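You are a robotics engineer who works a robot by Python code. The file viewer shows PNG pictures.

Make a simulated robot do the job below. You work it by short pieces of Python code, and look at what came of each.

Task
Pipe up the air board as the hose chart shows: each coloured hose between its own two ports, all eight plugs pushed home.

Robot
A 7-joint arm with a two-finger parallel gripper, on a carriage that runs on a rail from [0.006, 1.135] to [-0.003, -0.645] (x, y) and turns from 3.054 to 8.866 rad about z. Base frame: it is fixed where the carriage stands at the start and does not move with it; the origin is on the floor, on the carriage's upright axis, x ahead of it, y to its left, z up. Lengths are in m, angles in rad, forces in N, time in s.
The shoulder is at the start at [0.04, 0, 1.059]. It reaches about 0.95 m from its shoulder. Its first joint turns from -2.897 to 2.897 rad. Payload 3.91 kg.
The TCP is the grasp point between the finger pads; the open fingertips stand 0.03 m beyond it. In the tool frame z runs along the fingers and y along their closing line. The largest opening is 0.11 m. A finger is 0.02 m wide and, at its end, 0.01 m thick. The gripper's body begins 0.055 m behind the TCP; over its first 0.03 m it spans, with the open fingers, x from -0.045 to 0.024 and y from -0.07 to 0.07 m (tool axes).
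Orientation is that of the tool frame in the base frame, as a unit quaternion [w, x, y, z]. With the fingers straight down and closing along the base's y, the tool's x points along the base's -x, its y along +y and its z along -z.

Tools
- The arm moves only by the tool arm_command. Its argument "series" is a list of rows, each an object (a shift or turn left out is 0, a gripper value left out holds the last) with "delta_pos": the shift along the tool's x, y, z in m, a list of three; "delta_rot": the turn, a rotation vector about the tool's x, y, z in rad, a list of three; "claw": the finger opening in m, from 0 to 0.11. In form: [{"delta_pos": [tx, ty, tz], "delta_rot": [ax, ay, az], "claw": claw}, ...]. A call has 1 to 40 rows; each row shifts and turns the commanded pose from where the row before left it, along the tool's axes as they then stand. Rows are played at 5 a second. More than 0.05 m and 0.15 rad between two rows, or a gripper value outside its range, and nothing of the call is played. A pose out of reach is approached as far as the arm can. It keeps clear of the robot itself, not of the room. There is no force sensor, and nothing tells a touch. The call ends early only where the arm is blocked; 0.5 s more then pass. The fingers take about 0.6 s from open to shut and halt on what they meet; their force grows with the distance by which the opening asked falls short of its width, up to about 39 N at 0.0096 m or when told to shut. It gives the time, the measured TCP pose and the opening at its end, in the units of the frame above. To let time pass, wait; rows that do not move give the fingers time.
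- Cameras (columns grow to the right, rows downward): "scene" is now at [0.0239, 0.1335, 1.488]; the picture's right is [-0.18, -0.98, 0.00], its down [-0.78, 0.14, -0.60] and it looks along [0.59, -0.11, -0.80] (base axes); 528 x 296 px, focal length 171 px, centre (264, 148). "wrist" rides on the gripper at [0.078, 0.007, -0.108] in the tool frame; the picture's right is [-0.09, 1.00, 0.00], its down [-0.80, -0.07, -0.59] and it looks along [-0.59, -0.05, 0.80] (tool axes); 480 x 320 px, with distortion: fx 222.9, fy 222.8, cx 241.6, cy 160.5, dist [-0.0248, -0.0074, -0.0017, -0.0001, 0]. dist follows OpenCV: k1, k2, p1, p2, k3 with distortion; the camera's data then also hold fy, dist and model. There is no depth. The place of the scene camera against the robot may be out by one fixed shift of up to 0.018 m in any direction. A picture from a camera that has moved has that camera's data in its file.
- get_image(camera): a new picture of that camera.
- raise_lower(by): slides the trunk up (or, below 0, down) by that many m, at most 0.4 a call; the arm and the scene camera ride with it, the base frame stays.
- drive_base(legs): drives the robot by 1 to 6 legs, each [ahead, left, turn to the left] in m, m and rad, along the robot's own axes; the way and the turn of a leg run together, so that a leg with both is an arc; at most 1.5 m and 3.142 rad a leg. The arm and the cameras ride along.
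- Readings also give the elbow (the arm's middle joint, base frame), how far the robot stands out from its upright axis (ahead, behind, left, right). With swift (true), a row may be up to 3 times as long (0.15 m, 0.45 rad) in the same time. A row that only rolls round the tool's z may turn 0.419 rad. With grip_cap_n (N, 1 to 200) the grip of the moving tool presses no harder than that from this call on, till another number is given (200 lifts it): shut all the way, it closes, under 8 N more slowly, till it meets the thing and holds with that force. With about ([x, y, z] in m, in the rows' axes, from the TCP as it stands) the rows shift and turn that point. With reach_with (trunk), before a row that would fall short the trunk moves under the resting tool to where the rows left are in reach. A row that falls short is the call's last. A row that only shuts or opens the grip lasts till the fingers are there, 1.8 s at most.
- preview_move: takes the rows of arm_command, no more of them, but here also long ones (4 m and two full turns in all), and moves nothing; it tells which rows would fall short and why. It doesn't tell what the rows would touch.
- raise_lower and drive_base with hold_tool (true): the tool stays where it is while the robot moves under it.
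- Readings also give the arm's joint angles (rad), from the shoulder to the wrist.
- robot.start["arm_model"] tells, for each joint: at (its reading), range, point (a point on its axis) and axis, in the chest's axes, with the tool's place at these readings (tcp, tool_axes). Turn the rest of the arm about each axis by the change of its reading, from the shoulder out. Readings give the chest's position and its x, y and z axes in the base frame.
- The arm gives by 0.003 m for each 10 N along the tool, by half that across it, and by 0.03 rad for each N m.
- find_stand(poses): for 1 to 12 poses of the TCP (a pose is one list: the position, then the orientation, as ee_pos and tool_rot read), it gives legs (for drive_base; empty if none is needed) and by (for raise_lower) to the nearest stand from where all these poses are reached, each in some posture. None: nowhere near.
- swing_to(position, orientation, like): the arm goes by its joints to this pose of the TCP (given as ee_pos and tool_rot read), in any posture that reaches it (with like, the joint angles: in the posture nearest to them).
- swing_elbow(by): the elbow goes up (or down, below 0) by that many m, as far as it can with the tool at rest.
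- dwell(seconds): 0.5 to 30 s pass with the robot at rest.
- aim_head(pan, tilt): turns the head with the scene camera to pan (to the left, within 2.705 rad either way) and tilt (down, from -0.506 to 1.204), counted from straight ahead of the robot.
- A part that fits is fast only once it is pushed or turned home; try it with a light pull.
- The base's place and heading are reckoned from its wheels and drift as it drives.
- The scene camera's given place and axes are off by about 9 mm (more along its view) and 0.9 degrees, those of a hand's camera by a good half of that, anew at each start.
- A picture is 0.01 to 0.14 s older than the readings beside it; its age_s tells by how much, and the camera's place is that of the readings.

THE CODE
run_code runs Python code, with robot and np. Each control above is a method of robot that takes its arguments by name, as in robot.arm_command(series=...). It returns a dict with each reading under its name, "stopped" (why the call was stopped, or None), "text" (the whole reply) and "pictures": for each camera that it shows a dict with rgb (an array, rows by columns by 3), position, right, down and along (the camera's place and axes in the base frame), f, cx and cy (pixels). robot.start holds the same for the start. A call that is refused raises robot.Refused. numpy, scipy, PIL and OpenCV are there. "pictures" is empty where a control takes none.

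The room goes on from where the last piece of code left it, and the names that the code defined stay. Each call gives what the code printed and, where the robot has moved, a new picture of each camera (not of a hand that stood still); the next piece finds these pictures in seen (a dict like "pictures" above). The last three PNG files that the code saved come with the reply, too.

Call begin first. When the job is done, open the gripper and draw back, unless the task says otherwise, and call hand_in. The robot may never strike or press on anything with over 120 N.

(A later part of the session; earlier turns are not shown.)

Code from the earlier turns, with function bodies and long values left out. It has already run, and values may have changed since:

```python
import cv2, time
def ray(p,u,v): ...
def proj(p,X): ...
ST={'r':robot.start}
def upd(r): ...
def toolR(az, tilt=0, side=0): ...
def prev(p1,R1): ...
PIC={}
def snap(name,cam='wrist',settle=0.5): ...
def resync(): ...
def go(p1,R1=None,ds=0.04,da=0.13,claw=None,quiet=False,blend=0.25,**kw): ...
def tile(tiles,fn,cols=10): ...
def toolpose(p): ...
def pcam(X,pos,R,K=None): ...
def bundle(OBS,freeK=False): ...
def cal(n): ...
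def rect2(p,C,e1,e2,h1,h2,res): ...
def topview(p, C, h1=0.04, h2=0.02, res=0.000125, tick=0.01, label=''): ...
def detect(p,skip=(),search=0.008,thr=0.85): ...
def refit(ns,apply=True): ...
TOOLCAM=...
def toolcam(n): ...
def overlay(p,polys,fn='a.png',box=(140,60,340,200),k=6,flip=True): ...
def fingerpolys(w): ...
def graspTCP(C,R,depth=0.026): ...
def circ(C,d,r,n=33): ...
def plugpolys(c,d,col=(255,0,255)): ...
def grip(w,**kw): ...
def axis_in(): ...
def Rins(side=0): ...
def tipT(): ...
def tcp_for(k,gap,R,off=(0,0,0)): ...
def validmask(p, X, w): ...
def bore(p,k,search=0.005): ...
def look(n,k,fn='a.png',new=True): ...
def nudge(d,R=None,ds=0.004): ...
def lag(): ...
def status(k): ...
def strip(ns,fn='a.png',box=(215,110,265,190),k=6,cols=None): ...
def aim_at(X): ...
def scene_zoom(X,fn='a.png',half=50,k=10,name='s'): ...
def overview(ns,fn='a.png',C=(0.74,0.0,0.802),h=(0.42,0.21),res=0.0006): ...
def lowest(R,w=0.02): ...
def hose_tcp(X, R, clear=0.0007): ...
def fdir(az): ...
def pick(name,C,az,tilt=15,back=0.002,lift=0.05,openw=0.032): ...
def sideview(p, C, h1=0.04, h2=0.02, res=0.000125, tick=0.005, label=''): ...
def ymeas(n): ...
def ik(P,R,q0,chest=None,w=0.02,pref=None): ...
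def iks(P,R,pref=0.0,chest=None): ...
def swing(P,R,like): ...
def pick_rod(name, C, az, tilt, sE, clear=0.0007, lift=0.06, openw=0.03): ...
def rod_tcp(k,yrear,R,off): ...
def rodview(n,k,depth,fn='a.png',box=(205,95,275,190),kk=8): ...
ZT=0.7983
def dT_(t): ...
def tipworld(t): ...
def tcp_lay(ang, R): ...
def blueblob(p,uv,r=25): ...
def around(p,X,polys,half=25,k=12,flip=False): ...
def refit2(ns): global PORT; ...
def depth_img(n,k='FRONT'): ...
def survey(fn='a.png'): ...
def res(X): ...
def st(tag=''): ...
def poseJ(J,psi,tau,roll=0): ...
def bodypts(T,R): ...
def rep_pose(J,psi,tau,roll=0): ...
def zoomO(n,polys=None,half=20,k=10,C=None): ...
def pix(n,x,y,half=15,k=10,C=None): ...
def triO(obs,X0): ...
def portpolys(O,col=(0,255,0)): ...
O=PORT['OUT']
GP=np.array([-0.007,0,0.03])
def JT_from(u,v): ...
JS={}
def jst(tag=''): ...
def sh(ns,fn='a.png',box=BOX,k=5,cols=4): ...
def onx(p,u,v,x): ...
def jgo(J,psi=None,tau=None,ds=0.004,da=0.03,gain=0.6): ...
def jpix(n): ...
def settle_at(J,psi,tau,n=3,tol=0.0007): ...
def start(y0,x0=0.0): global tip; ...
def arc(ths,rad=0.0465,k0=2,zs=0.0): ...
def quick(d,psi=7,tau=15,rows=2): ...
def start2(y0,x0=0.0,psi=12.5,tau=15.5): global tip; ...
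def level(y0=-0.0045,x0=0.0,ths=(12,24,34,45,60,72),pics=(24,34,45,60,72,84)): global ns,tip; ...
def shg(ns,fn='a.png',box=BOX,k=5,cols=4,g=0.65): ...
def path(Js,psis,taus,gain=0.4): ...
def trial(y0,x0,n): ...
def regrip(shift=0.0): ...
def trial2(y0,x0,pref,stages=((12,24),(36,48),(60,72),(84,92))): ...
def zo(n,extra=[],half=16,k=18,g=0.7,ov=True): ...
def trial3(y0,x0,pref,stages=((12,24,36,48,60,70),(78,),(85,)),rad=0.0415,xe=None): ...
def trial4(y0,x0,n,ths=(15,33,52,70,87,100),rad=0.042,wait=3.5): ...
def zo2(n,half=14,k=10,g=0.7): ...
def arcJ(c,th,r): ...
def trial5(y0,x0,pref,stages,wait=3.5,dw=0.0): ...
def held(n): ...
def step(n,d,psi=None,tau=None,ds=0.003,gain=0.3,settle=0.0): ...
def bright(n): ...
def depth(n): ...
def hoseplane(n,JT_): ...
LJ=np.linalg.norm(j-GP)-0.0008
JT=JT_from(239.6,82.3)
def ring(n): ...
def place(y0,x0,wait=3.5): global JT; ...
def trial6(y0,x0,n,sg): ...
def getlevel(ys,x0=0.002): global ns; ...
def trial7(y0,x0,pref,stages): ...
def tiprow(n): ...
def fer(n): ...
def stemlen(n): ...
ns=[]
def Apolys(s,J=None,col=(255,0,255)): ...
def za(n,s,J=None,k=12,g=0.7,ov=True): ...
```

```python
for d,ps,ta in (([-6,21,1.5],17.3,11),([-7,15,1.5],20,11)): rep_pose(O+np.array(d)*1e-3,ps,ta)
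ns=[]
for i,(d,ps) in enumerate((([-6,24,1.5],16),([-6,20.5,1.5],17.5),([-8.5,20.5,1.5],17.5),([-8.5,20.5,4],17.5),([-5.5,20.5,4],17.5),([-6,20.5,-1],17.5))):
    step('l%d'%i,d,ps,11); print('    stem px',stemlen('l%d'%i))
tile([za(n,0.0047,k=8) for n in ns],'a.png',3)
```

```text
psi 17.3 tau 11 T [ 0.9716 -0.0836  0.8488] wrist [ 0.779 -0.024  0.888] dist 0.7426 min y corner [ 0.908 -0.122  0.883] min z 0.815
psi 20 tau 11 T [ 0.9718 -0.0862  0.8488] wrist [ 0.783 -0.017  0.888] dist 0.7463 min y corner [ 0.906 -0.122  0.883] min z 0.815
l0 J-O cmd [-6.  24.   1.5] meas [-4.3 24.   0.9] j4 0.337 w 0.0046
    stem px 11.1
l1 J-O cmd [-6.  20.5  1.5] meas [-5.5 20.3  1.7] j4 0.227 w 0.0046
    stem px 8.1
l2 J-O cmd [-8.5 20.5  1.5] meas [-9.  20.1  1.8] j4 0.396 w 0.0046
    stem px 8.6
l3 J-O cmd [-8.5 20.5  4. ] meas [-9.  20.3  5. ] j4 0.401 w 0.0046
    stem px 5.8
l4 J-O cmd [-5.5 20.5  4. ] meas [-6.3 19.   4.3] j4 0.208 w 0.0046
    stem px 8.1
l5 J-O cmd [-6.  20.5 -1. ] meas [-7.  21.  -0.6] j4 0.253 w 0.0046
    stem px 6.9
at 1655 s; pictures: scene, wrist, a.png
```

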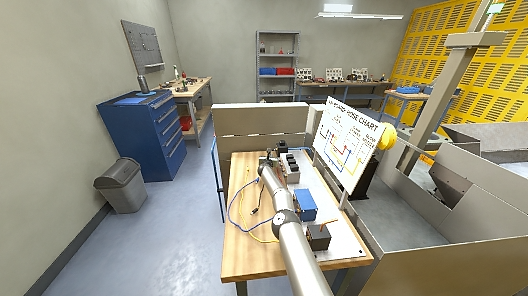

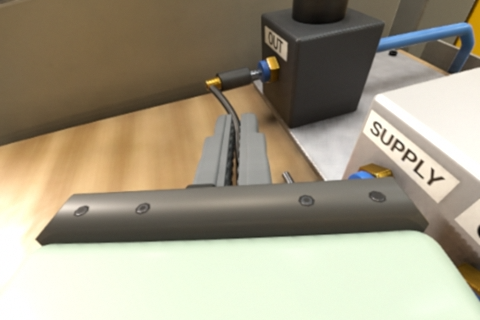

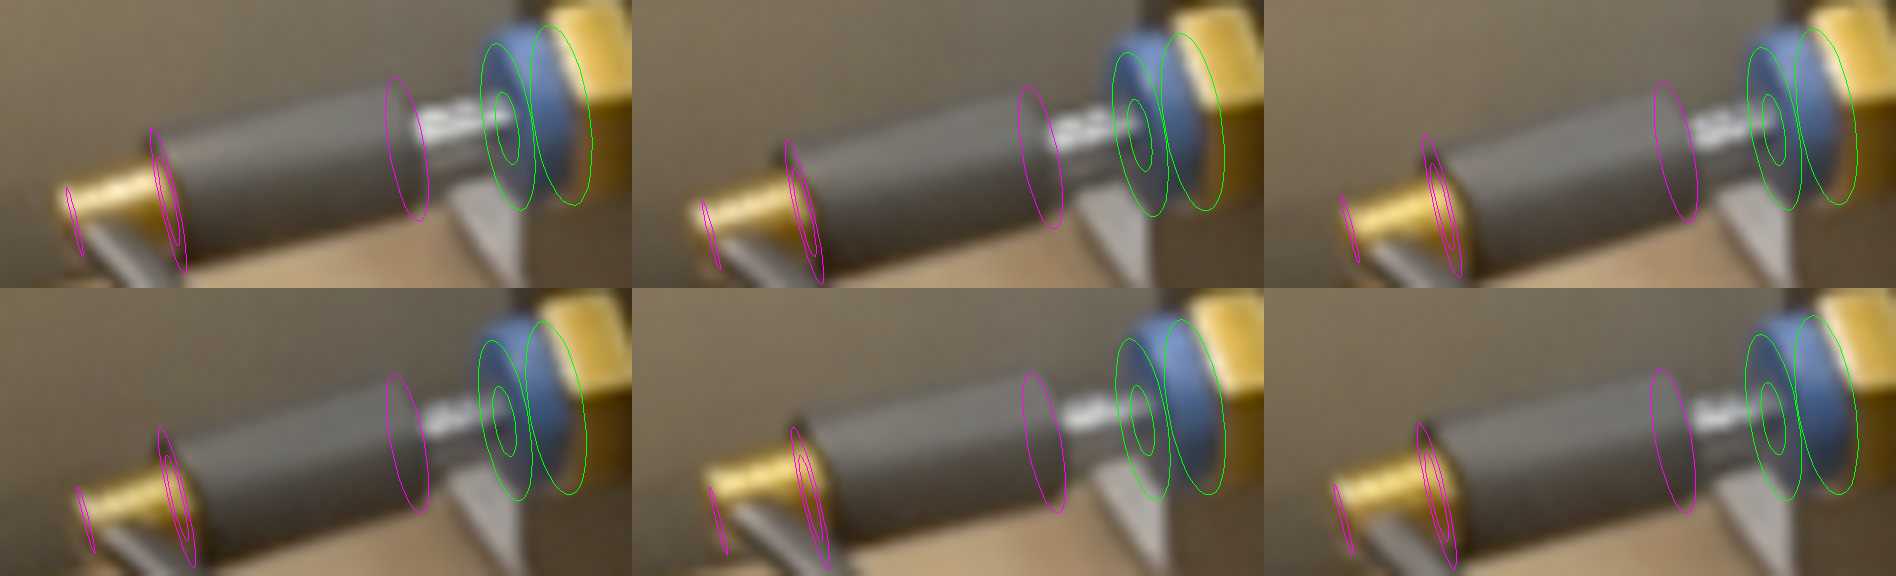

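```python
def dep(n):
    # depth from the ferrule's rear end against the brass hex, both seen in the same picture
    p=cal(n); u,v=proj(p,O)[0]; ui,vi=int(round(u)),int(round(v))
    def edge(box):
        im=cv2.resize(p['rgb'][box[1]:box[3],box[0]:box[2]].astype(np.float32),None,fx=8,fy=8,interpolation=cv2.INTER_CUBIC)
        s=np.minimum(im[...,0],im[...,1]*1.15)*((im[...,0]-im[...,2])>45); prof=s.max(0); c=np.where(prof>165)[0]
        return box[0]+c.min()/8 if len(c) else np.nan
    a=edge((ui-68,vi-6,ui-38,vi+14)); b=edge((ui+1,vi-14,ui+18,vi+2))
    sc=(proj(p,O)[0][0]-proj(p,O+[0,0.045,0])[0][0])/45
    return round(52-((b-a)/sc-DH),1)
DH=0; DH=dep('f1_2')*-1; print(DH,[dep(n) for n in ('f1_2','j1','j3','l0','l1','l2','l3','l4','l5')])
def wig(c,r,ps,ta,turns=2,n=6):
    Js=[O+(np.array(c)+r*np.array([np.cos(a),0,np.sin(a)]))*1e-3 for a in np.arange(turns*n)*2*np.pi/n]+[O+np.array(c)*1e-3]
    path(Js,[ps]*len(Js),[ta]*len(Js),gain=0.3)
ns=[]
for i,(c,r) in enumerate((([-7.5,20,2],2.5),([-7.5,20,2],2.5),([-9,19,2],3.5))):
    wig(c,r,17.8,11,turns=3); n='m%d'%i; snap(n,settle=0); ns.append(n); jst(n); print('   depth',dep(n))
tile([za(n,0.0047,k=8) for n in ns],'a.png',3)
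```

```text
8.8 [np.float64(0.0), np.float64(5.1), np.float64(6.1), np.float64(6.9), np.float64(7.4), np.float64(9.0), np.float64(8.3), np.float64(6.8), np.float64(7.5)]
m0 J-O cmd [-7.5 20.   2. ] meas [-6.9 18.5  2.2] j4 0.295 w 0.0046
   depth 7.3
m1 J-O cmd [-7.5 20.   2. ] meas [-7.5 21.2  1.1] j4 0.337 w 0.0047
   depth 7.7
m2 J-O cmd [-9. 19.  2.] meas [-9.1 19.4  2. ] j4 0.384 w 0.0046
   depth 10.6
at 1669 s; pictures: scene, wrist, a.png
```

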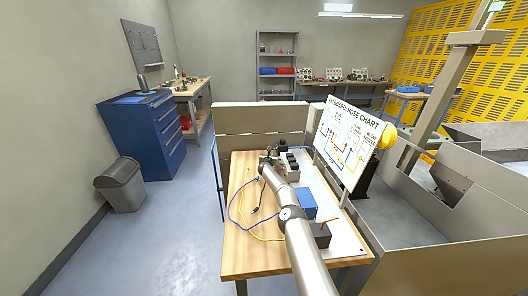

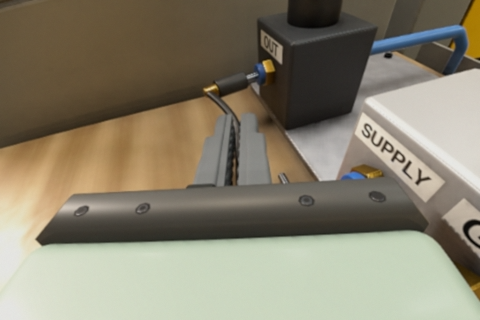

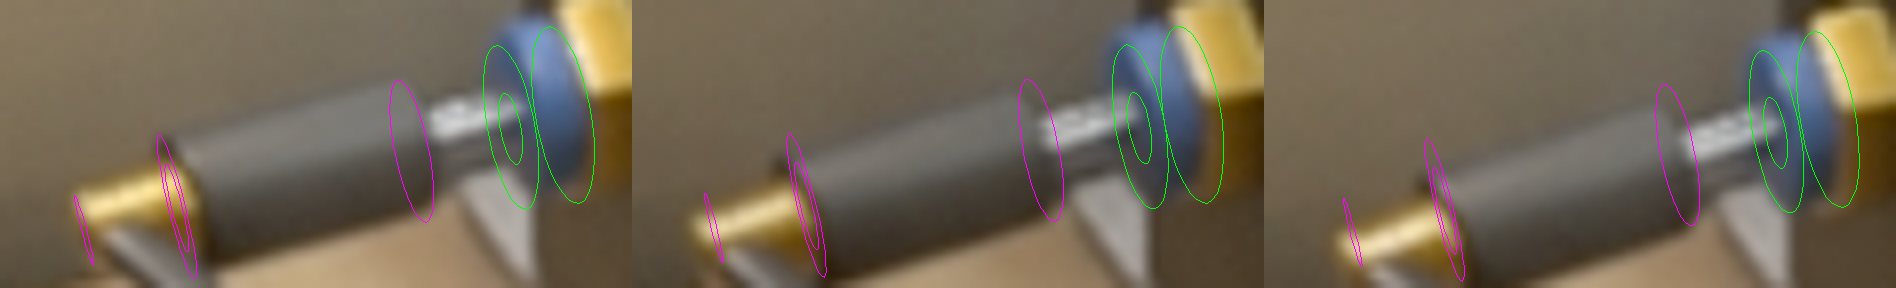

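```python
def fer2(n):
    im=cv2.resize(PIC[n]['rgb'][70:100,192:250].astype(np.float32),None,fx=8,fy=8,interpolation=cv2.INTER_CUBIC)
    s=np.minimum(im[...,0],im[...,1]*1.15)*((im[...,0]-im[...,2])>45); m=s>165; cols=np.where(m.any(0))[0]
    if len(cols)==0: return None
    c0=cols.min(); rows=np.where(m[:,c0:c0+16].any(1))[0]
    return np.array([192+c0/8-0.5+0.3,70+rows.mean()/8-0.5+1.5])
def J3(n):
    f=fer2(n); p=cal(n); o,r_=ray(TOOLCAM,*f); L=LJ
    for it in range(2):
        b=(o-GP)@r_; c=(o-GP)@(o-GP)-L**2; X=o+(-b+np.sqrt(b*b-c))*r_; L=LJ*(1-0.1*((X[1]-0.002)/LJ)**2)
    return f.round(1),(X*1000).round(1),((p['t']+p['Rt']@X-O)*1000).round(1)
step('m3',[-4,26,2.5],15,11)
for n in ('f1_2','j0','j1','j2','j3','l0','l1','l2','l3','l4','l5','m0','m2','m3'): print(n,*J3(n))
tile([za(n,0.0047,k=12) for n in ('j1','m3')],'a.png',2)
```

```text
m3 J-O cmd [-4.  26.   2.5] meas [-5.2 25.9  3.2] j4 0.394 w 0.0046
f1_2 [213.   99.8] [  4.6 -21.6  73.7] [ 1.1 64.2 -5.8]
j0 [218.8  99.4] [  3.5 -17.1  76.4] [  3.1  59.6 -18.6]
j1 [221.9  83.6] [ 18.  -12.1  72.6] [ 1.1 50.3 -0.6]
j2 [216.3  85.1] [ 17.7 -16.5  70.8] [ 0.2 50.6 -1.6]
j3 [212.3  84.8] [ 18.9 -19.3  68.5] [-1.1 49.4  1.4]
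l0 [209.6  86.2] [ 18.3 -21.5  67.5] [-5.  48.6  4.1]
l1 [204.9  88.1] [ 17.9 -25.   65.1] [-6.8 49.   4.8]
l2 [205.9  87.7] [ 18.  -24.3  65.6] [-10.   47.9   4.9]
l3 [206.3  90.6] [ 15.2 -24.7  67.1] [-9.  48.2  5.1]
l4 [204.9  88.4] [ 17.6 -25.1  65.2] [-7.5 47.7  7.3]
l5 [206.3  83.6] [ 21.7 -23.1  63.8] [-9.3 48.1  6.6]
m0 [204.   87.9] [ 18.4 -25.5  64.3] [-8.5 47.8  6. ]
m2 [204.2  90.9] [ 15.5 -26.1  65.7] [-9.7 49.2  2.7]
m3 [212.2  86.8] [ 17.1 -19.9  69.4] [-5.1 48.5  4.8]
at 1670 s; pictures: scene, wrist, a.png
```

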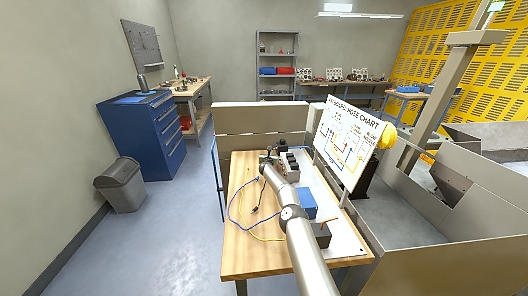

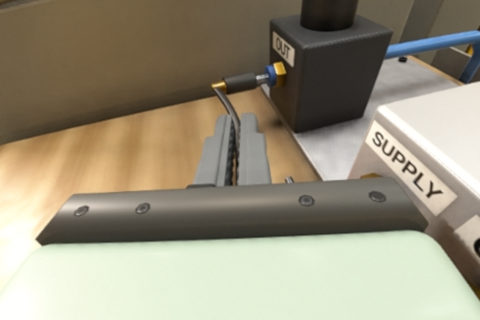

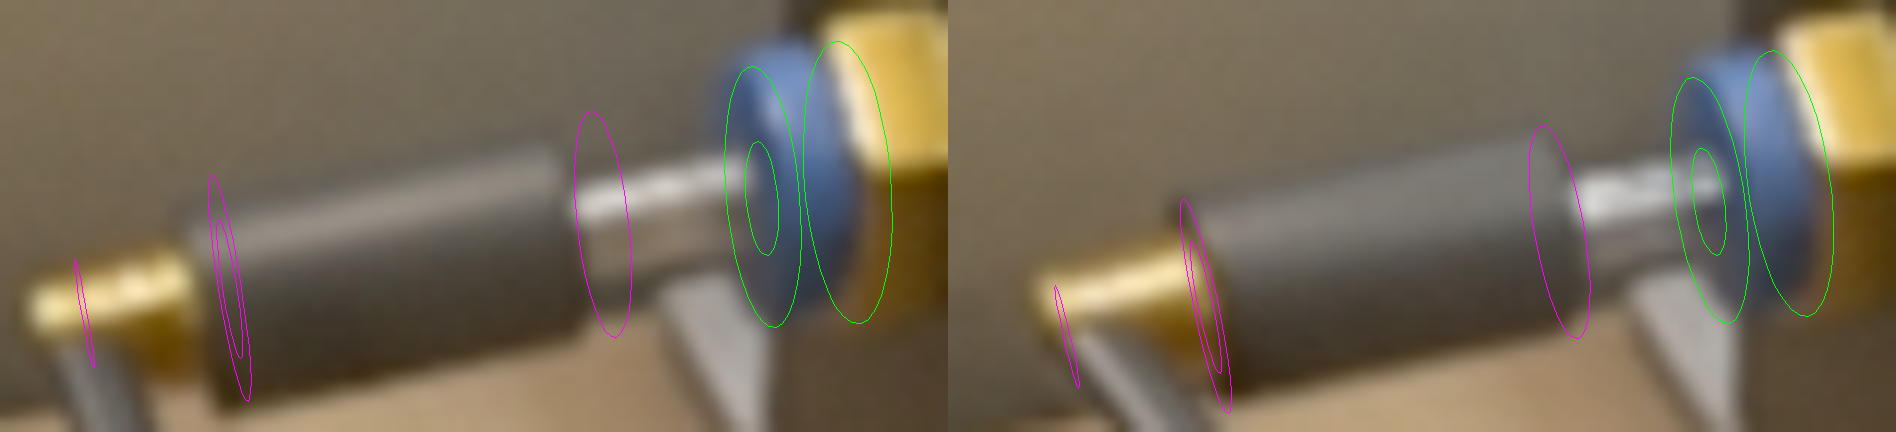

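```python
ns=[]
def go_(n,Js,ps,ta=11):
    path([O+np.array(j)*1e-3 for j in Js],ps if isinstance(ps,list) else [ps]*len(Js),[ta]*len(Js),gain=0.3); snap(n,settle=0); ns.append(n); f,Xt,X=J3(n); print(n,X,'dist',np.linalg.norm(X).round(1),'j4',ST['r']['joint angles'][3])
ras=[[x,24.5,z] for i,z in enumerate((2.5,1.5,0.5,-0.5,-1.5)) for x in ((-5,-3.3,-1.6) if i%2==0 else (-1.6,-3.3,-5))]
go_('m0',ras+[[-3,24.5,0.5]],15.5)
go_('m1',[[-1.5,38,0.5],[-1.5,38,0.5],[-2.5,23.5,0.5],[-2.5,23.5,0.5]]*2,15.5)
go_('m2',[[-4,38,1.5],[-4,38,1.5],[-5,21.5,1.5],[-5,21.5,1.5]]*2,16.7)
tile([za(n,0.0047,k=8) for n in ns],'a.png',3)
```

```text
m0 [-3.  49.3  2.3] dist 49.4 j4 0.215
m1 [-3.  49.3  2.3] dist 49.4 j4 0.215
m2 [-10.   57.9  -3.4] dist 58.9 j4 0.332
at 1676 s; pictures: scene, wrist, a.png
```

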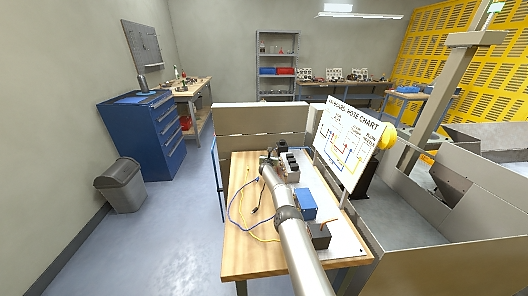

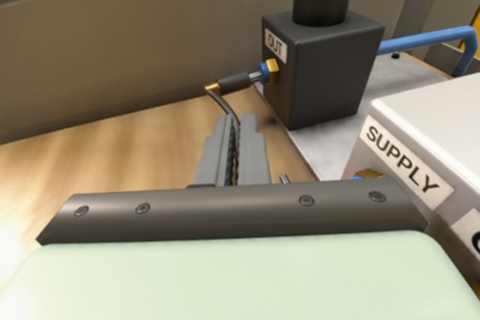

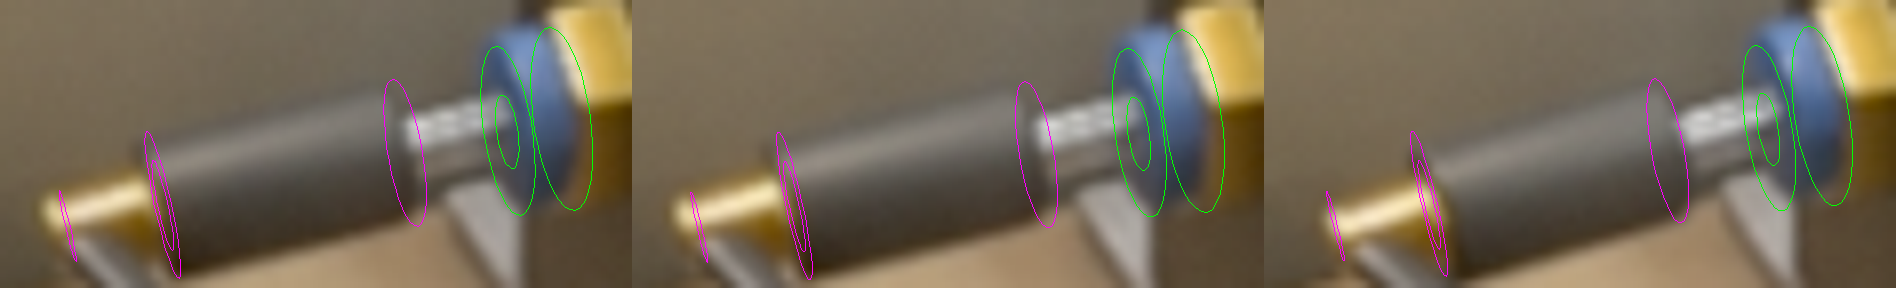

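```python
import inspect
from PIL import Image
ims=[]
for pan,tilt in [(0,0.6),(1.2,0.5),(2.4,0.5),(-1.2,0.5),(-2.4,0.5),(0,0.0)]:
    r=robot.aim_head(pan=pan,tilt=tilt)
    p=robot.get_image(camera='scene')['pictures']['scene']
    ims.append(p['rgb'])
rows=[np.hstack(ims[:3]),np.hstack(ims[3:])]
Image.fromarray(np.vstack(rows)).save('room.png')
print(r['text'])
```

```text
time_s: 1688.0
ee_pos: [0.9716, -0.0786, 0.8489]
tool_rot: [0.091, 0.764, -0.109, 0.629]
grip_width: 0.0041
joint angles: [0.037, 1.511, 0.511, 0.33, 1.0, -0.412, 1.705]
elbow: [0.4217, -0.0514, 0.9388]
trunk travel left (down, up): [-0.394, 0.196]
robot x, y, heading: [0.0013, -0.0641, 0.006]
stands out: [1.005, 0.209, 1.408, 0.795]
chest position: [0.0001, -0.0621, 0.9469]
chest axes: [[1.0, 0.0088, 0.0], [-0.0088, 1.0, 0.0], [0.0, 0.0, 1.0]]
head pan, tilt: [0.0, -0.002]
at 1688 s; pictures: scene, wrist, room.png
```

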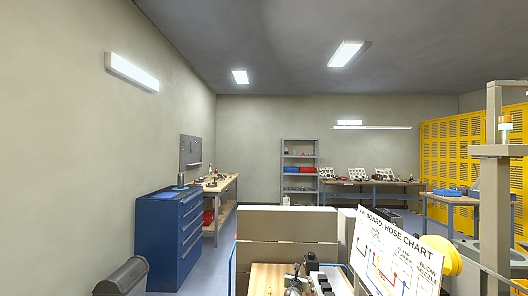

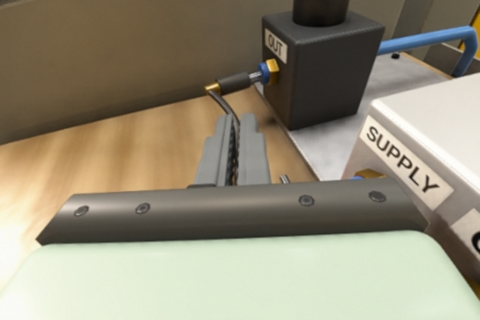

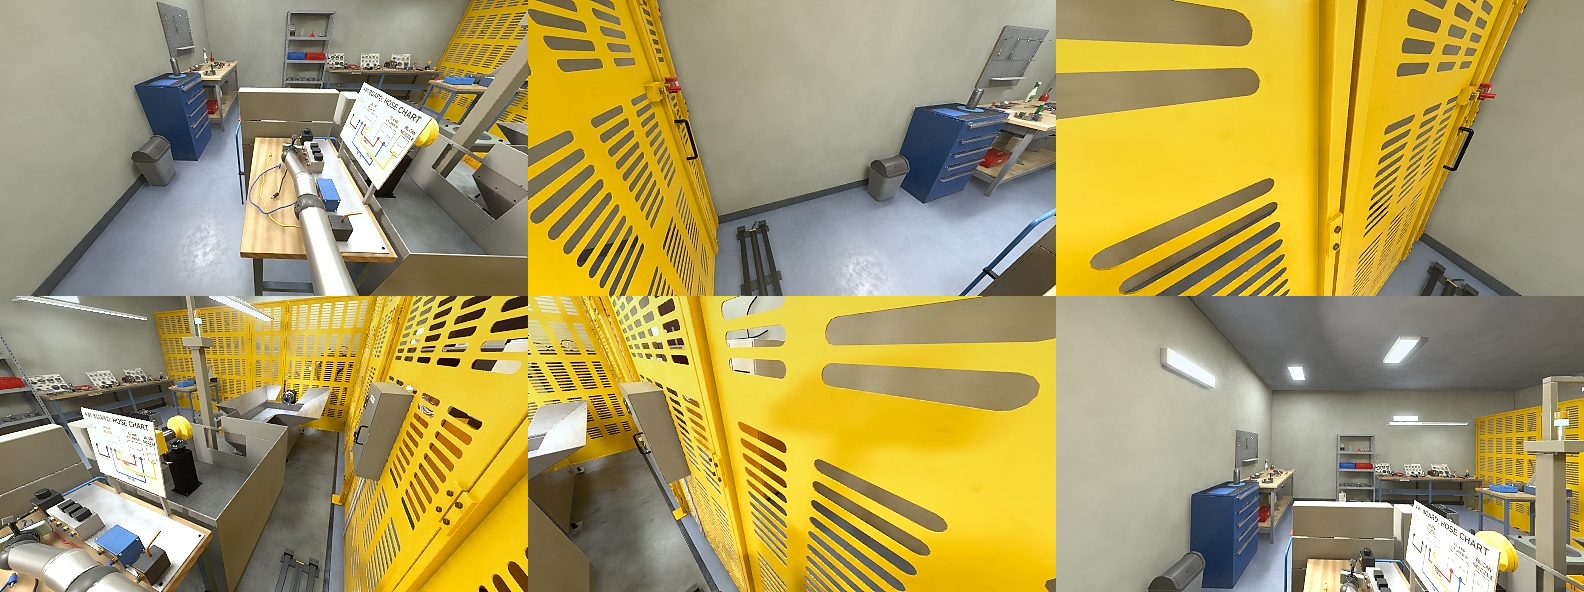

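```python
r=robot.aim_head(pan=0.0,tilt=0.7)
from scipy.spatial.transform import Rotation as Rot
def q_of(R):
    q=Rot.from_matrix(R).as_quat(); return [q[3],q[0],q[1],q[2]]
R=toolR(180,-88)
print(R)
for x in (0.975,0.985,0.995,1.02):
    print(x,robot.find_stand(poses=[[x,-0.1,0.85]+list(map(float,q_of(R)))])['text'][:200])
```

```text
[[ 0.0349 -0.      0.9994]
 [-0.     -1.     -0.    ]
 [ 0.9994  0.     -0.0349]]
0.975 legs: None
by: None
0.985 legs: None
by: None
0.995 legs: None
by: None
1.02 legs: None
by: None
at 1689 s; pictures: scene, wrist
```

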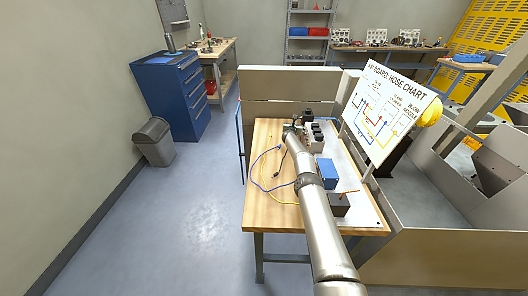

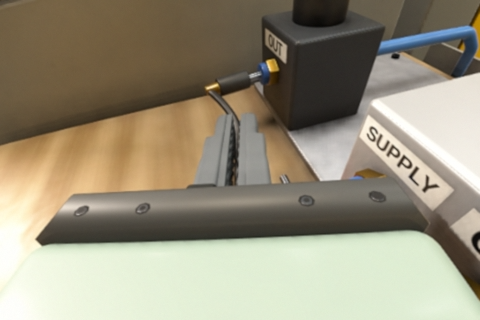

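```python
print(JS, O, JT)
jgo(O+np.array([-0.002,0.045,0.002]),16,11,ds=0.004)
jgo(O+np.array([-0.002,0.062,0.012]),14,12,ds=0.003)
jgo(O+np.array([-0.01,0.075,0.022]),10,15,ds=0.004)
snap('b0',settle=1.0)
jgo([1.0,-0.03,0.868],0,30,ds=0.012,da=0.05)
snap('b1',settle=0.5)
sh(['b0','b1'])
```

```text
{'J': array([ 1.0457, -0.1079,  0.8507]), 'psi': 16.7, 'tau': 11} [ 1.0507 -0.1294  0.8492] [0.0166 0.0019 0.0754]
at 1700 s; pictures: scene, wrist, a.png
```

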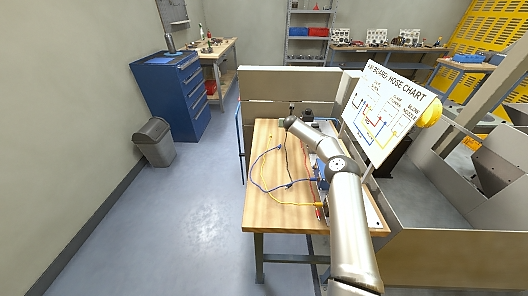

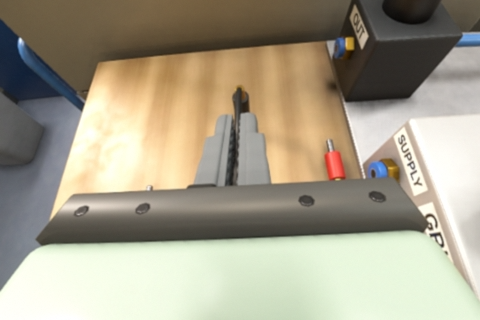

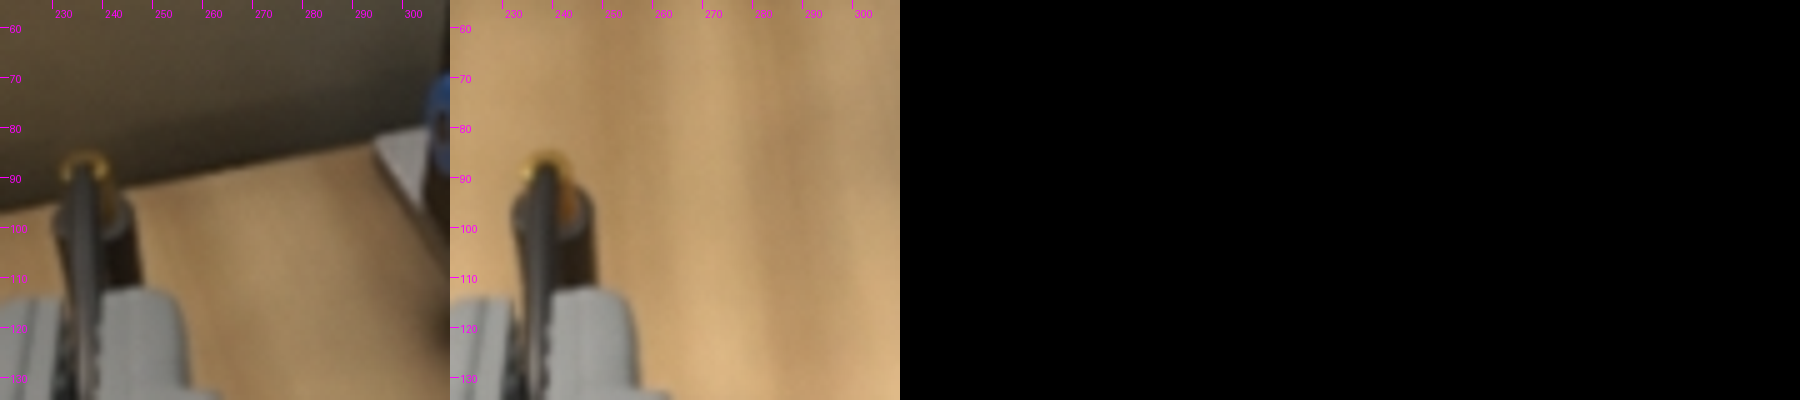

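```python
R=toolR(180,-60); T=hose_tcp(np.array([0.92,-0.015,ZT]),R,-0.0004)
go(T+[0.025,0,0.030],R,ds=0.008,quiet=True); go(T+[0.005,0,0.012],R,ds=0.006,quiet=True); go(T+[0,0,0.002],R,ds=0.004,quiet=True)
grip(0.016); snap('g1')
nudge([-0.02,0,0.03],ds=0.01); go(T+[-0.12,0,0.18],toolR(180,-45),ds=0.03,quiet=True); snap('g2')
print(ST['r']['text'])
```

```text
time_s: 1708.9
ee_pos: [0.7779, -0.0105, 1.0027]
tool_rot: [0.0, 0.923, 0.002, 0.384]
grip_width: 0.016
joint angles: [0.546, 0.89, 1.159, 1.339, 1.758, -0.805, 0.864]
elbow: [0.3201, -0.188, 1.1789]
trunk travel left (down, up): [-0.394, 0.196]
robot x, y, heading: [0.0013, -0.0641, 0.006]
stands out: [0.808, 0.209, 1.408, 0.795]
chest position: [-0.0009, -0.0615, 0.9504]
chest axes: [[1.0, 0.0088, 0.0], [-0.0088, 1.0, 0.0], [0.0, 0.0, 1.0]]
head pan, tilt: [0.0, 0.7]
at 1709 s; pictures: scene, wrist
```

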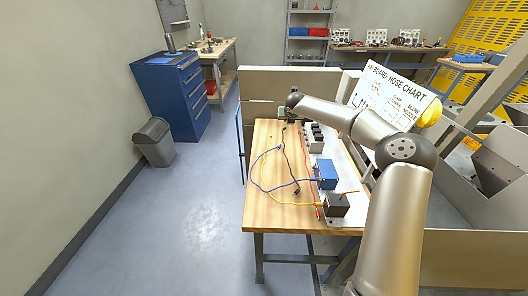

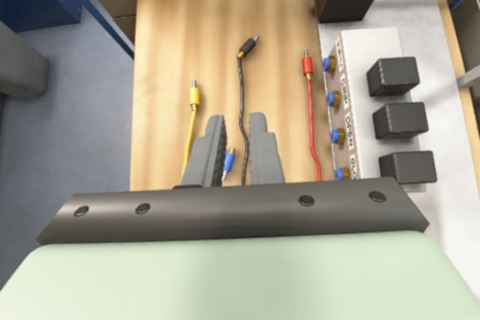

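```python
r=upd(robot.raise_lower(by=0.10)); resync(); 
print(ST['r']['text'])
for P,R in (([0.50,0.05,1.08],toolR(-90,-5)),([0.6039,-0.08,0.88],toolR(-90,15)),([0.7,-0.11,0.83],toolR(180,-30))):
    print(P)
    for q in iks(P,R): print('  ',q.round(2))
```

```text
time_s: 1710.7
ee_pos: [0.7782, -0.0099, 1.102]
tool_rot: [0.0, 0.923, 0.002, 0.384]
grip_width: 0.016
joint angles: [0.55, 0.894, 1.171, 1.337, 1.751, -0.813, 0.862]
elbow: [0.3194, -0.1888, 1.2735]
trunk travel left (down, up): [-0.494, 0.096]
robot x, y, heading: [0.0013, -0.0641, 0.006]
stands out: [0.808, 0.209, 1.408, 0.795]
chest position: [-0.0008, -0.0628, 1.0478]
chest axes: [[1.0, 0.0088, 0.0001], [-0.0088, 1.0, 0.0], [-0.0001, 0.0, 1.0]]
head pan, tilt: [0.0, 0.7]
[0.5, 0.05, 1.08]
   [-0.2   0.25 -0.    1.77  0.1   1.1   1.73]
   [ 0.62  0.41  1.04  1.77  2.84 -1.14 -1.06]
   [-0.75  0.3  -0.66  1.77 -2.84 -1.14 -1.59]
[0.6039, -0.08, 0.88]
   [-0.51  0.85 -0.66  1.61 -2.84 -0.83 -1.74]
   [-0.06  0.74 -0.    1.61 -0.35  0.84  1.88]
   [-0.06  0.74  0.    1.61  2.79 -0.84 -1.26]
[0.7, -0.11, 0.83]
   [ 0.18  0.86  0.13  1.63 -0.29  0.14 -2.98]
   [ 0.08  0.85 -0.    1.63  0.31  0.14  2.77]
   [ 0.18  0.86  0.13  1.63  2.84 -0.14  0.17]
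   [ 0.08  0.85 -0.    1.63 -2.83 -0.14 -0.38]
at 1711 s; pictures: scene, wrist
```

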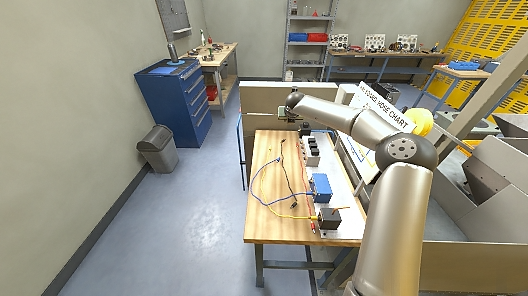

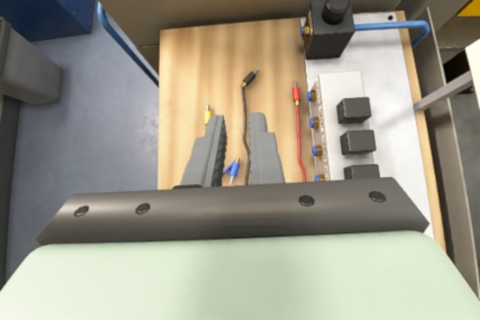

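```python
swing([0.56,0.05,1.10],toolR(-90,-5),[-0.2,0.3,0,1.7,0.1,1.1,1.73])
survey()
x=refit(['o1','o2','o3','o4'],apply=False)
print(ST['r']['text'])
```

```text
t 1713.9 pos [0.5594, 0.0513, 1.1] q [-0.031, 0.705, 0.708, 0.031] w 0.016 j [-0.25, 0.382, -0.108, 1.527, 0.134, 1.225, 1.681] elb [0.2126, -0.0194, 1.3853] chest [-0.0007, -0.0626, 1.0476]
Traceback (most recent call last):
  File "code174", line 3, in <module>
    x=refit(['o1','o2','o3','o4'],apply=False)
  File "code20", line 20, in refit
    r=least_squares(res,np.zeros(4+3*len(ns)),x_scale='jac',loss='soft_l1',f_scale=2); x=r.x
  File "code20", line 19, in res
    return np.r_[np.concatenate(o),x[4:]/0.0005,x[:2]/0.005,x[2]/0.001,x[3]/0.005]
                 ~~~~~~~~~~~~~~^^^
ValueError: need at least one array to concatenate
at 1721 s; pictures: scene, wrist, a.png
```

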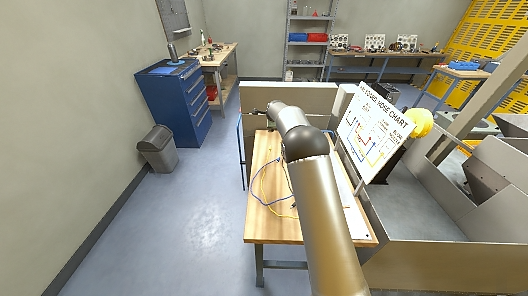

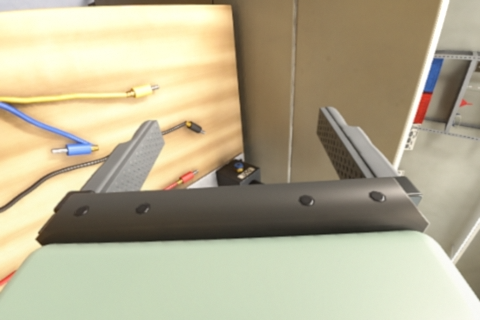

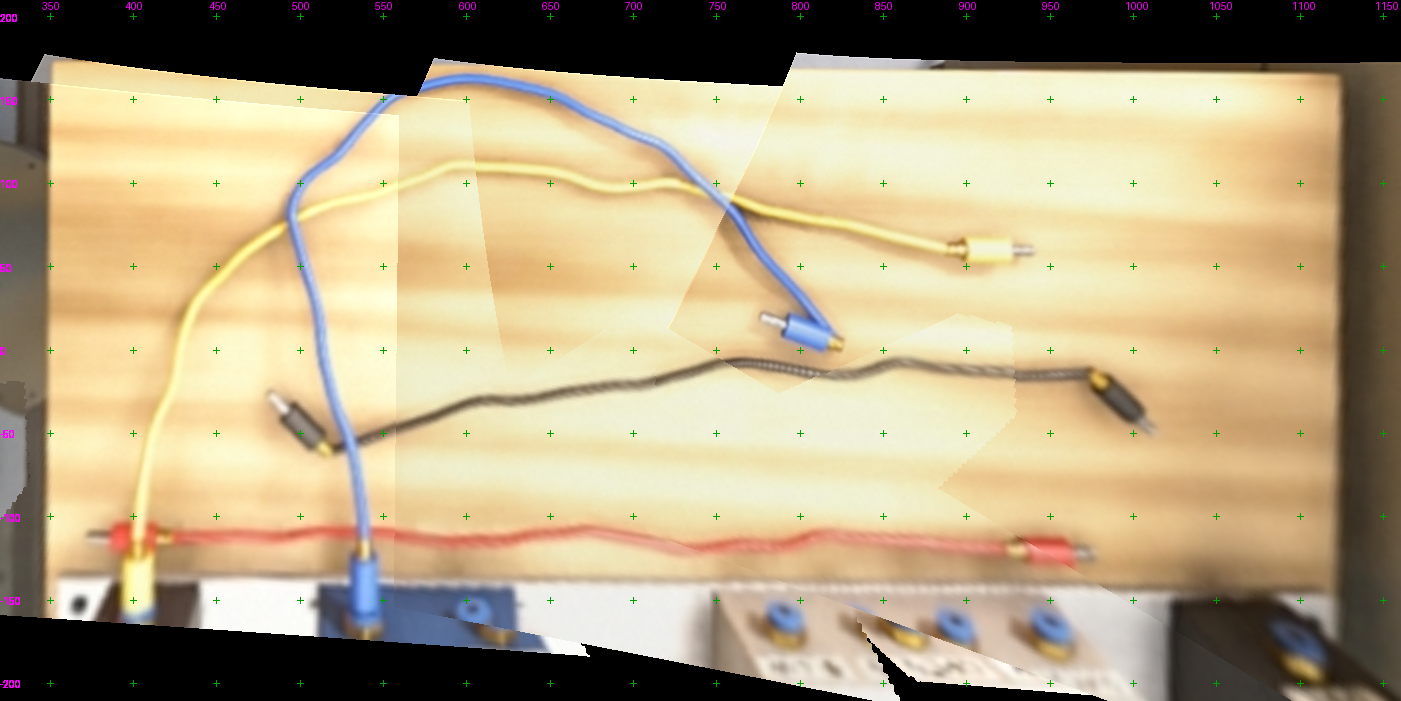

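```python
go([0.68,0.0,1.03],toolR(-90,0,5),claw=0.02,quiet=True)
R=toolR(0,0); T=hose_tcp(np.array([0.69,-0.1095,ZT]),R,0.0007); print(T)
go(T+[0,0.01,0.14],R,quiet=True); snap('r0')
go(T+[0,0,0.05],R,ds=0.02,quiet=True); snap('r1')
tile([topview(cal(n),[0.72,-0.11,0.8015],0.06,0.04,0.00015) for n in ('r0','r1')],'a.png',2)
print(ST['r']['joint angles'])
```

```text
[ 0.69   -0.1095  0.829 ]
[0.164, 0.941, 0.159, 1.199, -0.152, 1.012, 0.017]
at 1728 s; pictures: scene, wrist, a.png
```

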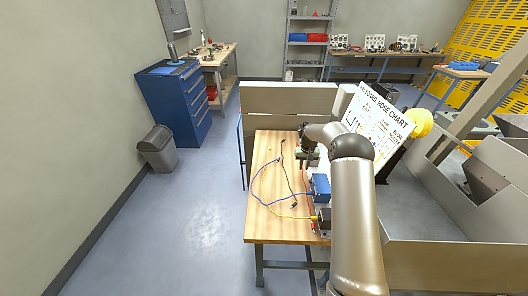

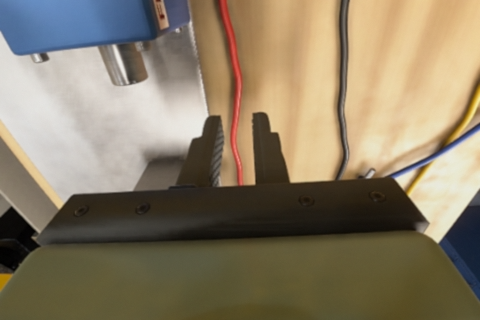

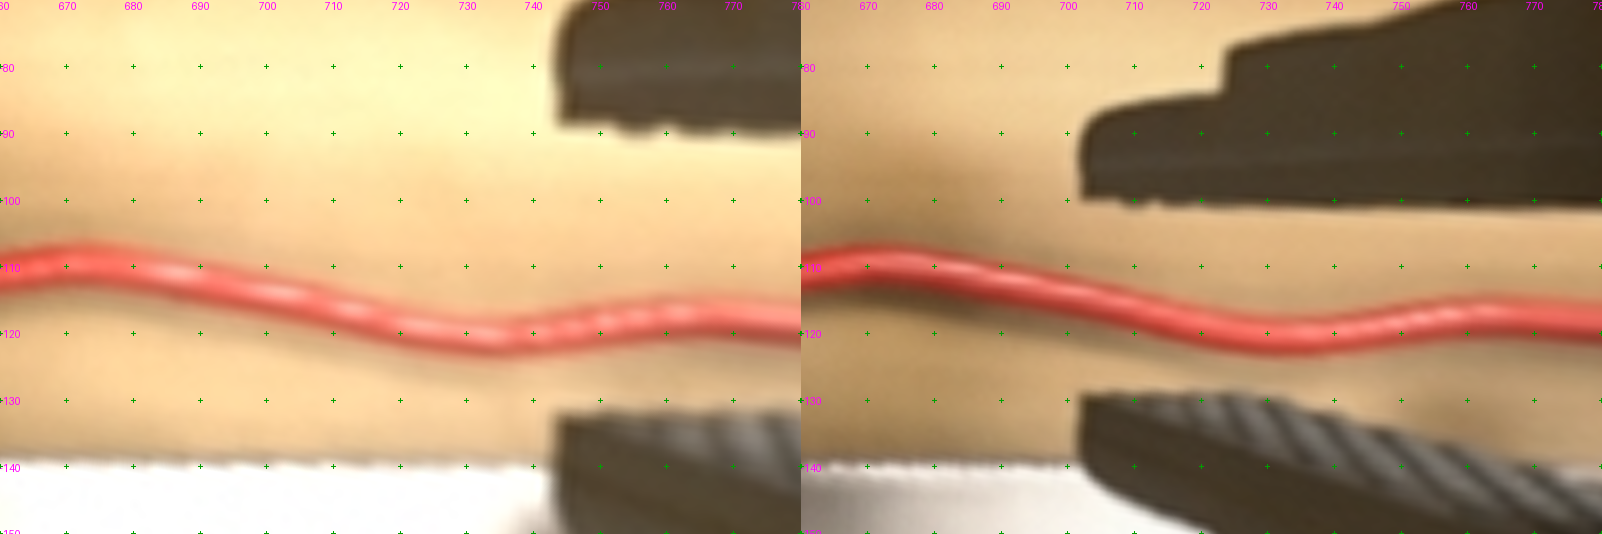

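```python
T[1]=-0.1115
go(T+[0,0,0.015],R,ds=0.012,quiet=True); go(T,R,ds=0.006,quiet=True)
grip(0.0,grip_cap_n=15); st('pinch')
nudge([0,0.004,0.012],ds=0.005); nudge([0.012,0.030,0.0],ds=0.008)
snap('r2')
tile([Image.fromarray(PIC['r2']['rgb'])],'a.png',1)
```

```text
pinch p [ 0.6901 -0.1123  0.8291] lag mm [ 0.1 -0.8  0.1] rot [-0.04 -0.06 -0.28] w 0.005
at 1734 s; pictures: scene, wrist, a.png
```

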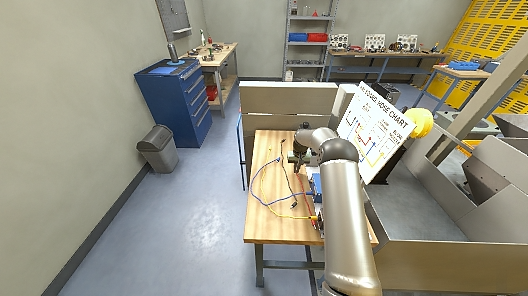

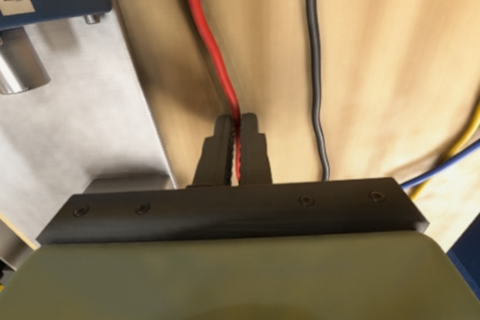

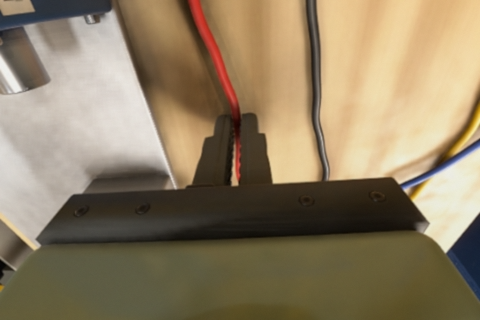

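```python
snap('s0',cam='scene')
im=Image.fromarray(PIC['s0']['rgb']).crop((235,120,345,250)).resize((880,1040),Image.BICUBIC); im.save('a.png')
```

```text
at 1735 s; pictures: scene, wrist, a.png
```

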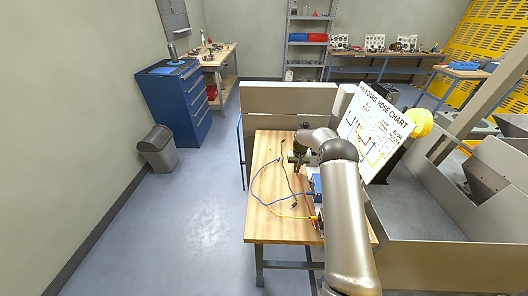

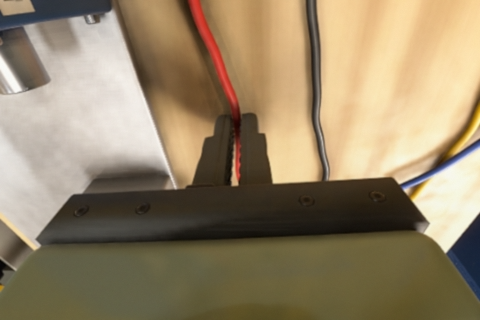

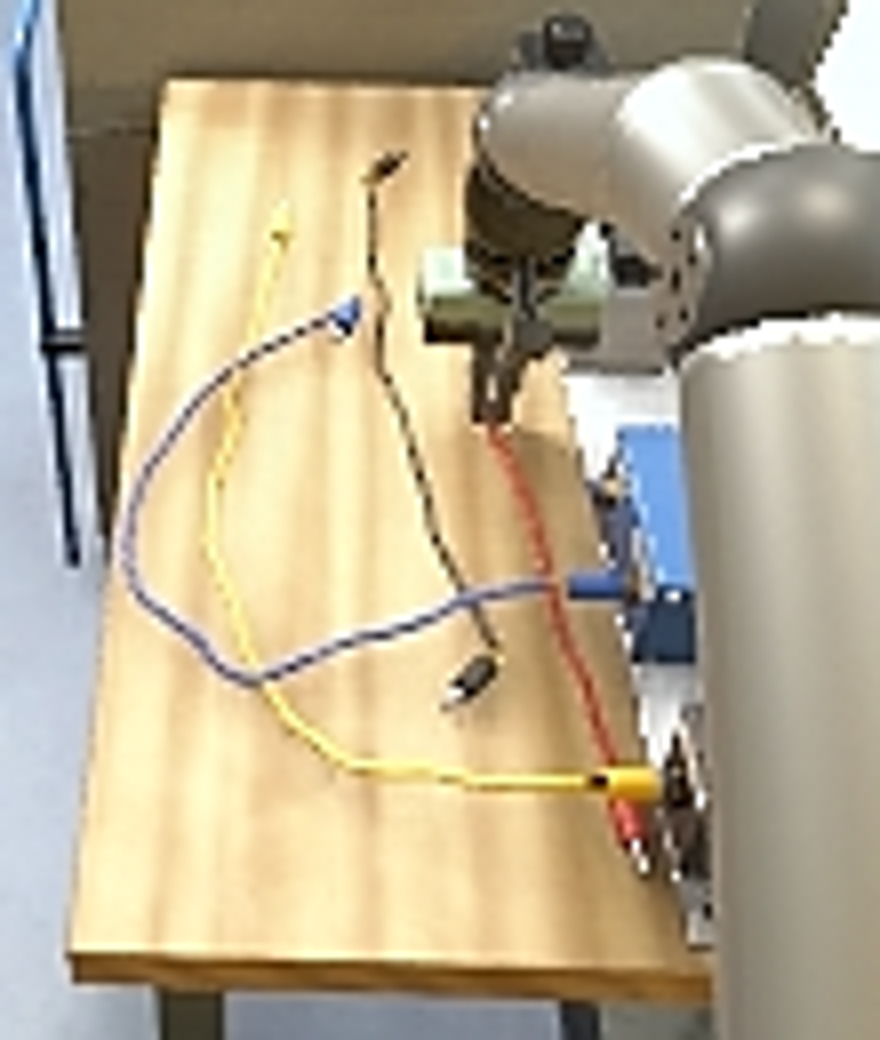

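```python
nudge([0.0,0.006,0.02],R=toolR(10,0),ds=0.004)
nudge([0.0,0.0,-0.031],ds=0.008)
grip(0.02,grip_cap_n=200)
nudge([0,0,0.05],ds=0.02)
go([0.70,-0.03,0.99],toolR(0,20),claw=0.06,quiet=True)
go([0.72,-0.0,1.03],toolR(-90,0,25),claw=0.11,quiet=True); snap('o3')
go([0.84,0.0,1.03],toolR(-90,0,50),quiet=True); snap('o4')
overview(['o3','o4'],'a.png')
```

```text
at 1746 s; pictures: scene, wrist, a.png
```

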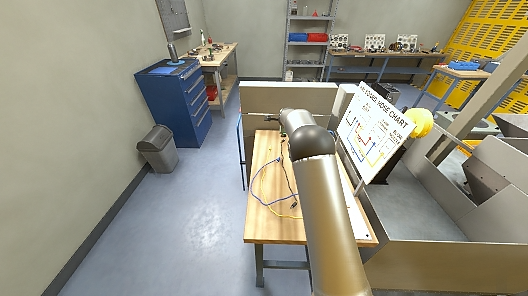

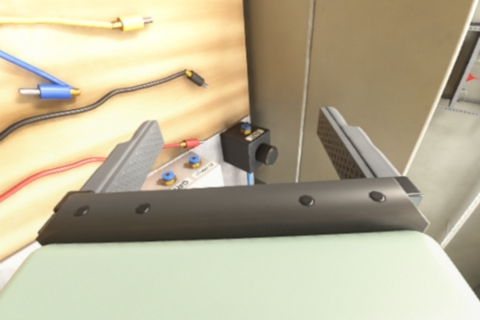

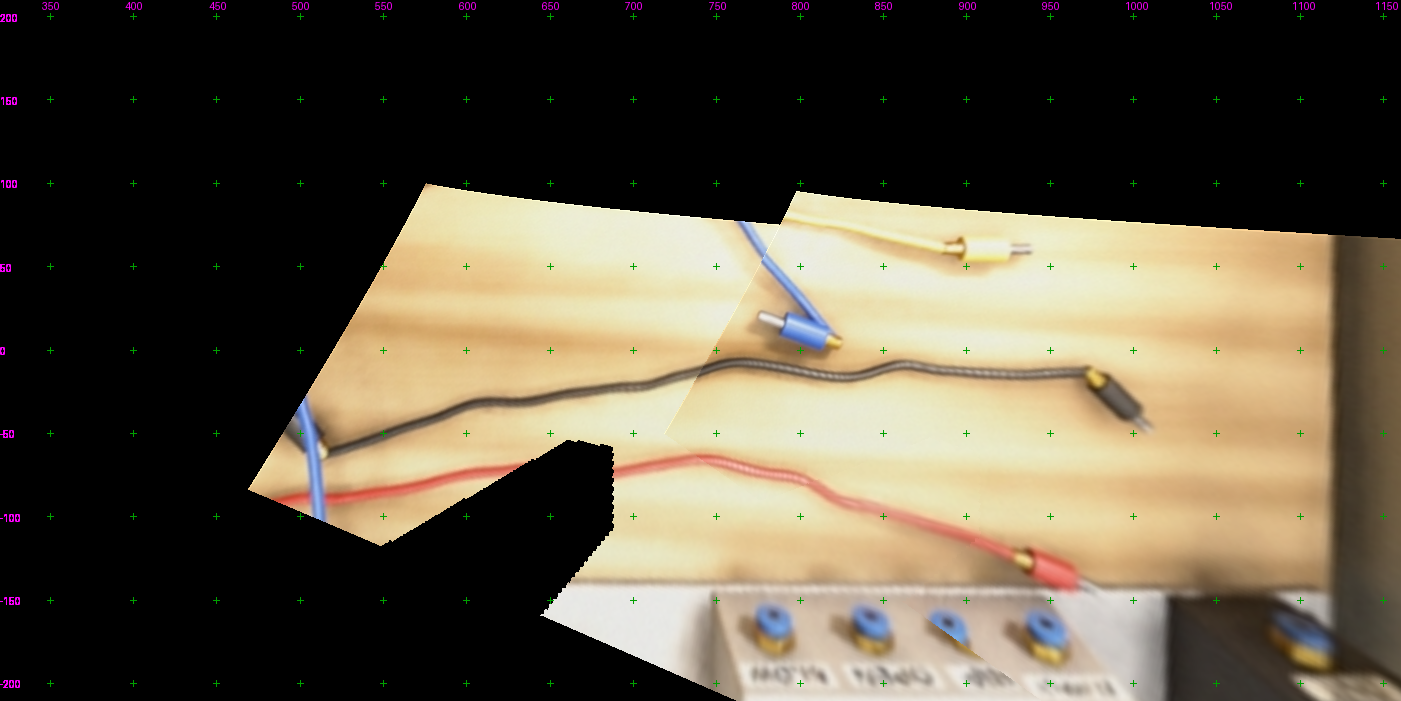

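```python
R=toolR(148,-48); T=hose_tcp(np.array([0.878,-0.106,ZT]),R,0.0007); print(T)
for q in iks(T,R): print(q.round(2))
print(ST['r']['joint angles'])
print(prev(T+[-0.03,0.03,0.12],R))
```

```text
[ 0.8648 -0.0977  0.8265]
[-0.07  1.27 -0.    0.87 -1.07  0.52 -1.69]
[-0.07  1.27  0.    0.87  2.08 -0.52  1.45]
[-0.216, 0.829, -0.22, 1.194, 0.192, 0.262, 1.552]
would fall short: row 7 (row 7: joint 7 at its end (1 is at the shoulder); short by 0.013 m and 0.227 rad; another posture of the arm reaches the last pose; with reach_with the robot looks for a place from which the rows are in reach)
at 1746 s; pictures: scene, wrist
```

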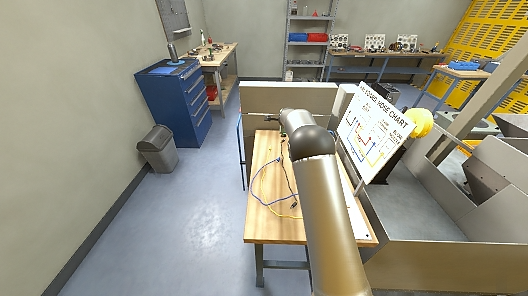

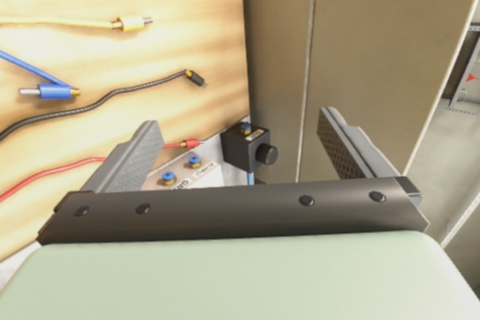

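```python
for q in iks([0.6039,-0.06,0.87],toolR(90,-60)): print('FRONT',q.round(2))
P=np.array([0.76,0.0,1.10])
qs=iks(P,R); print([q.round(2) for q in qs])
go([0.78,0.02,1.12],toolR(-90,0,45),claw=0.018,quiet=True)
qq=[q for q in qs if q[5]<0 and q[4]>0][0]
swing(P,R,qq)
go(T+[-0.035,0.025,0.08],R,quiet=True); snap('r0')
go(T+[-0.012,0.008,0.025],R,ds=0.02,quiet=True); snap('r1')
tile([topview(cal(n),[0.89,-0.11,0.8015],0.06,0.04,0.00015) for n in ('r0','r1')],'a.png',2)
print(ST['r']['joint angles'])
```

```text
FRONT [-0.31  0.98 -0.    1.48 -1.01  1.35 -0.66]
FRONT [-0.31  0.98  0.    1.48  2.13 -1.35  2.48]
FRONT [-0.99  1.47 -1.25  1.48 -2.84 -1.03  1.63]
[array([-0.24,  0.64, -0.  ,  1.29, -0.88,  0.76, -1.83]), array([-0.24,  0.64,  0.  ,  1.29,  2.27, -0.76,  1.31])]
t 1750.2 pos [0.7606, 0.0014, 1.0995] q [0.114, 0.878, -0.252, 0.391] w 0.0181 j [-0.208, 0.644, 0.035, 1.293, 2.232, -0.773, 1.333] elb [0.2914, -0.0026, 1.3285] chest [-0.0002, -0.0612, 1.0486]
[-0.101, 1.187, -0.063, 0.967, 2.138, -0.494, 1.454]
at 1754 s; pictures: scene, wrist, a.png
```

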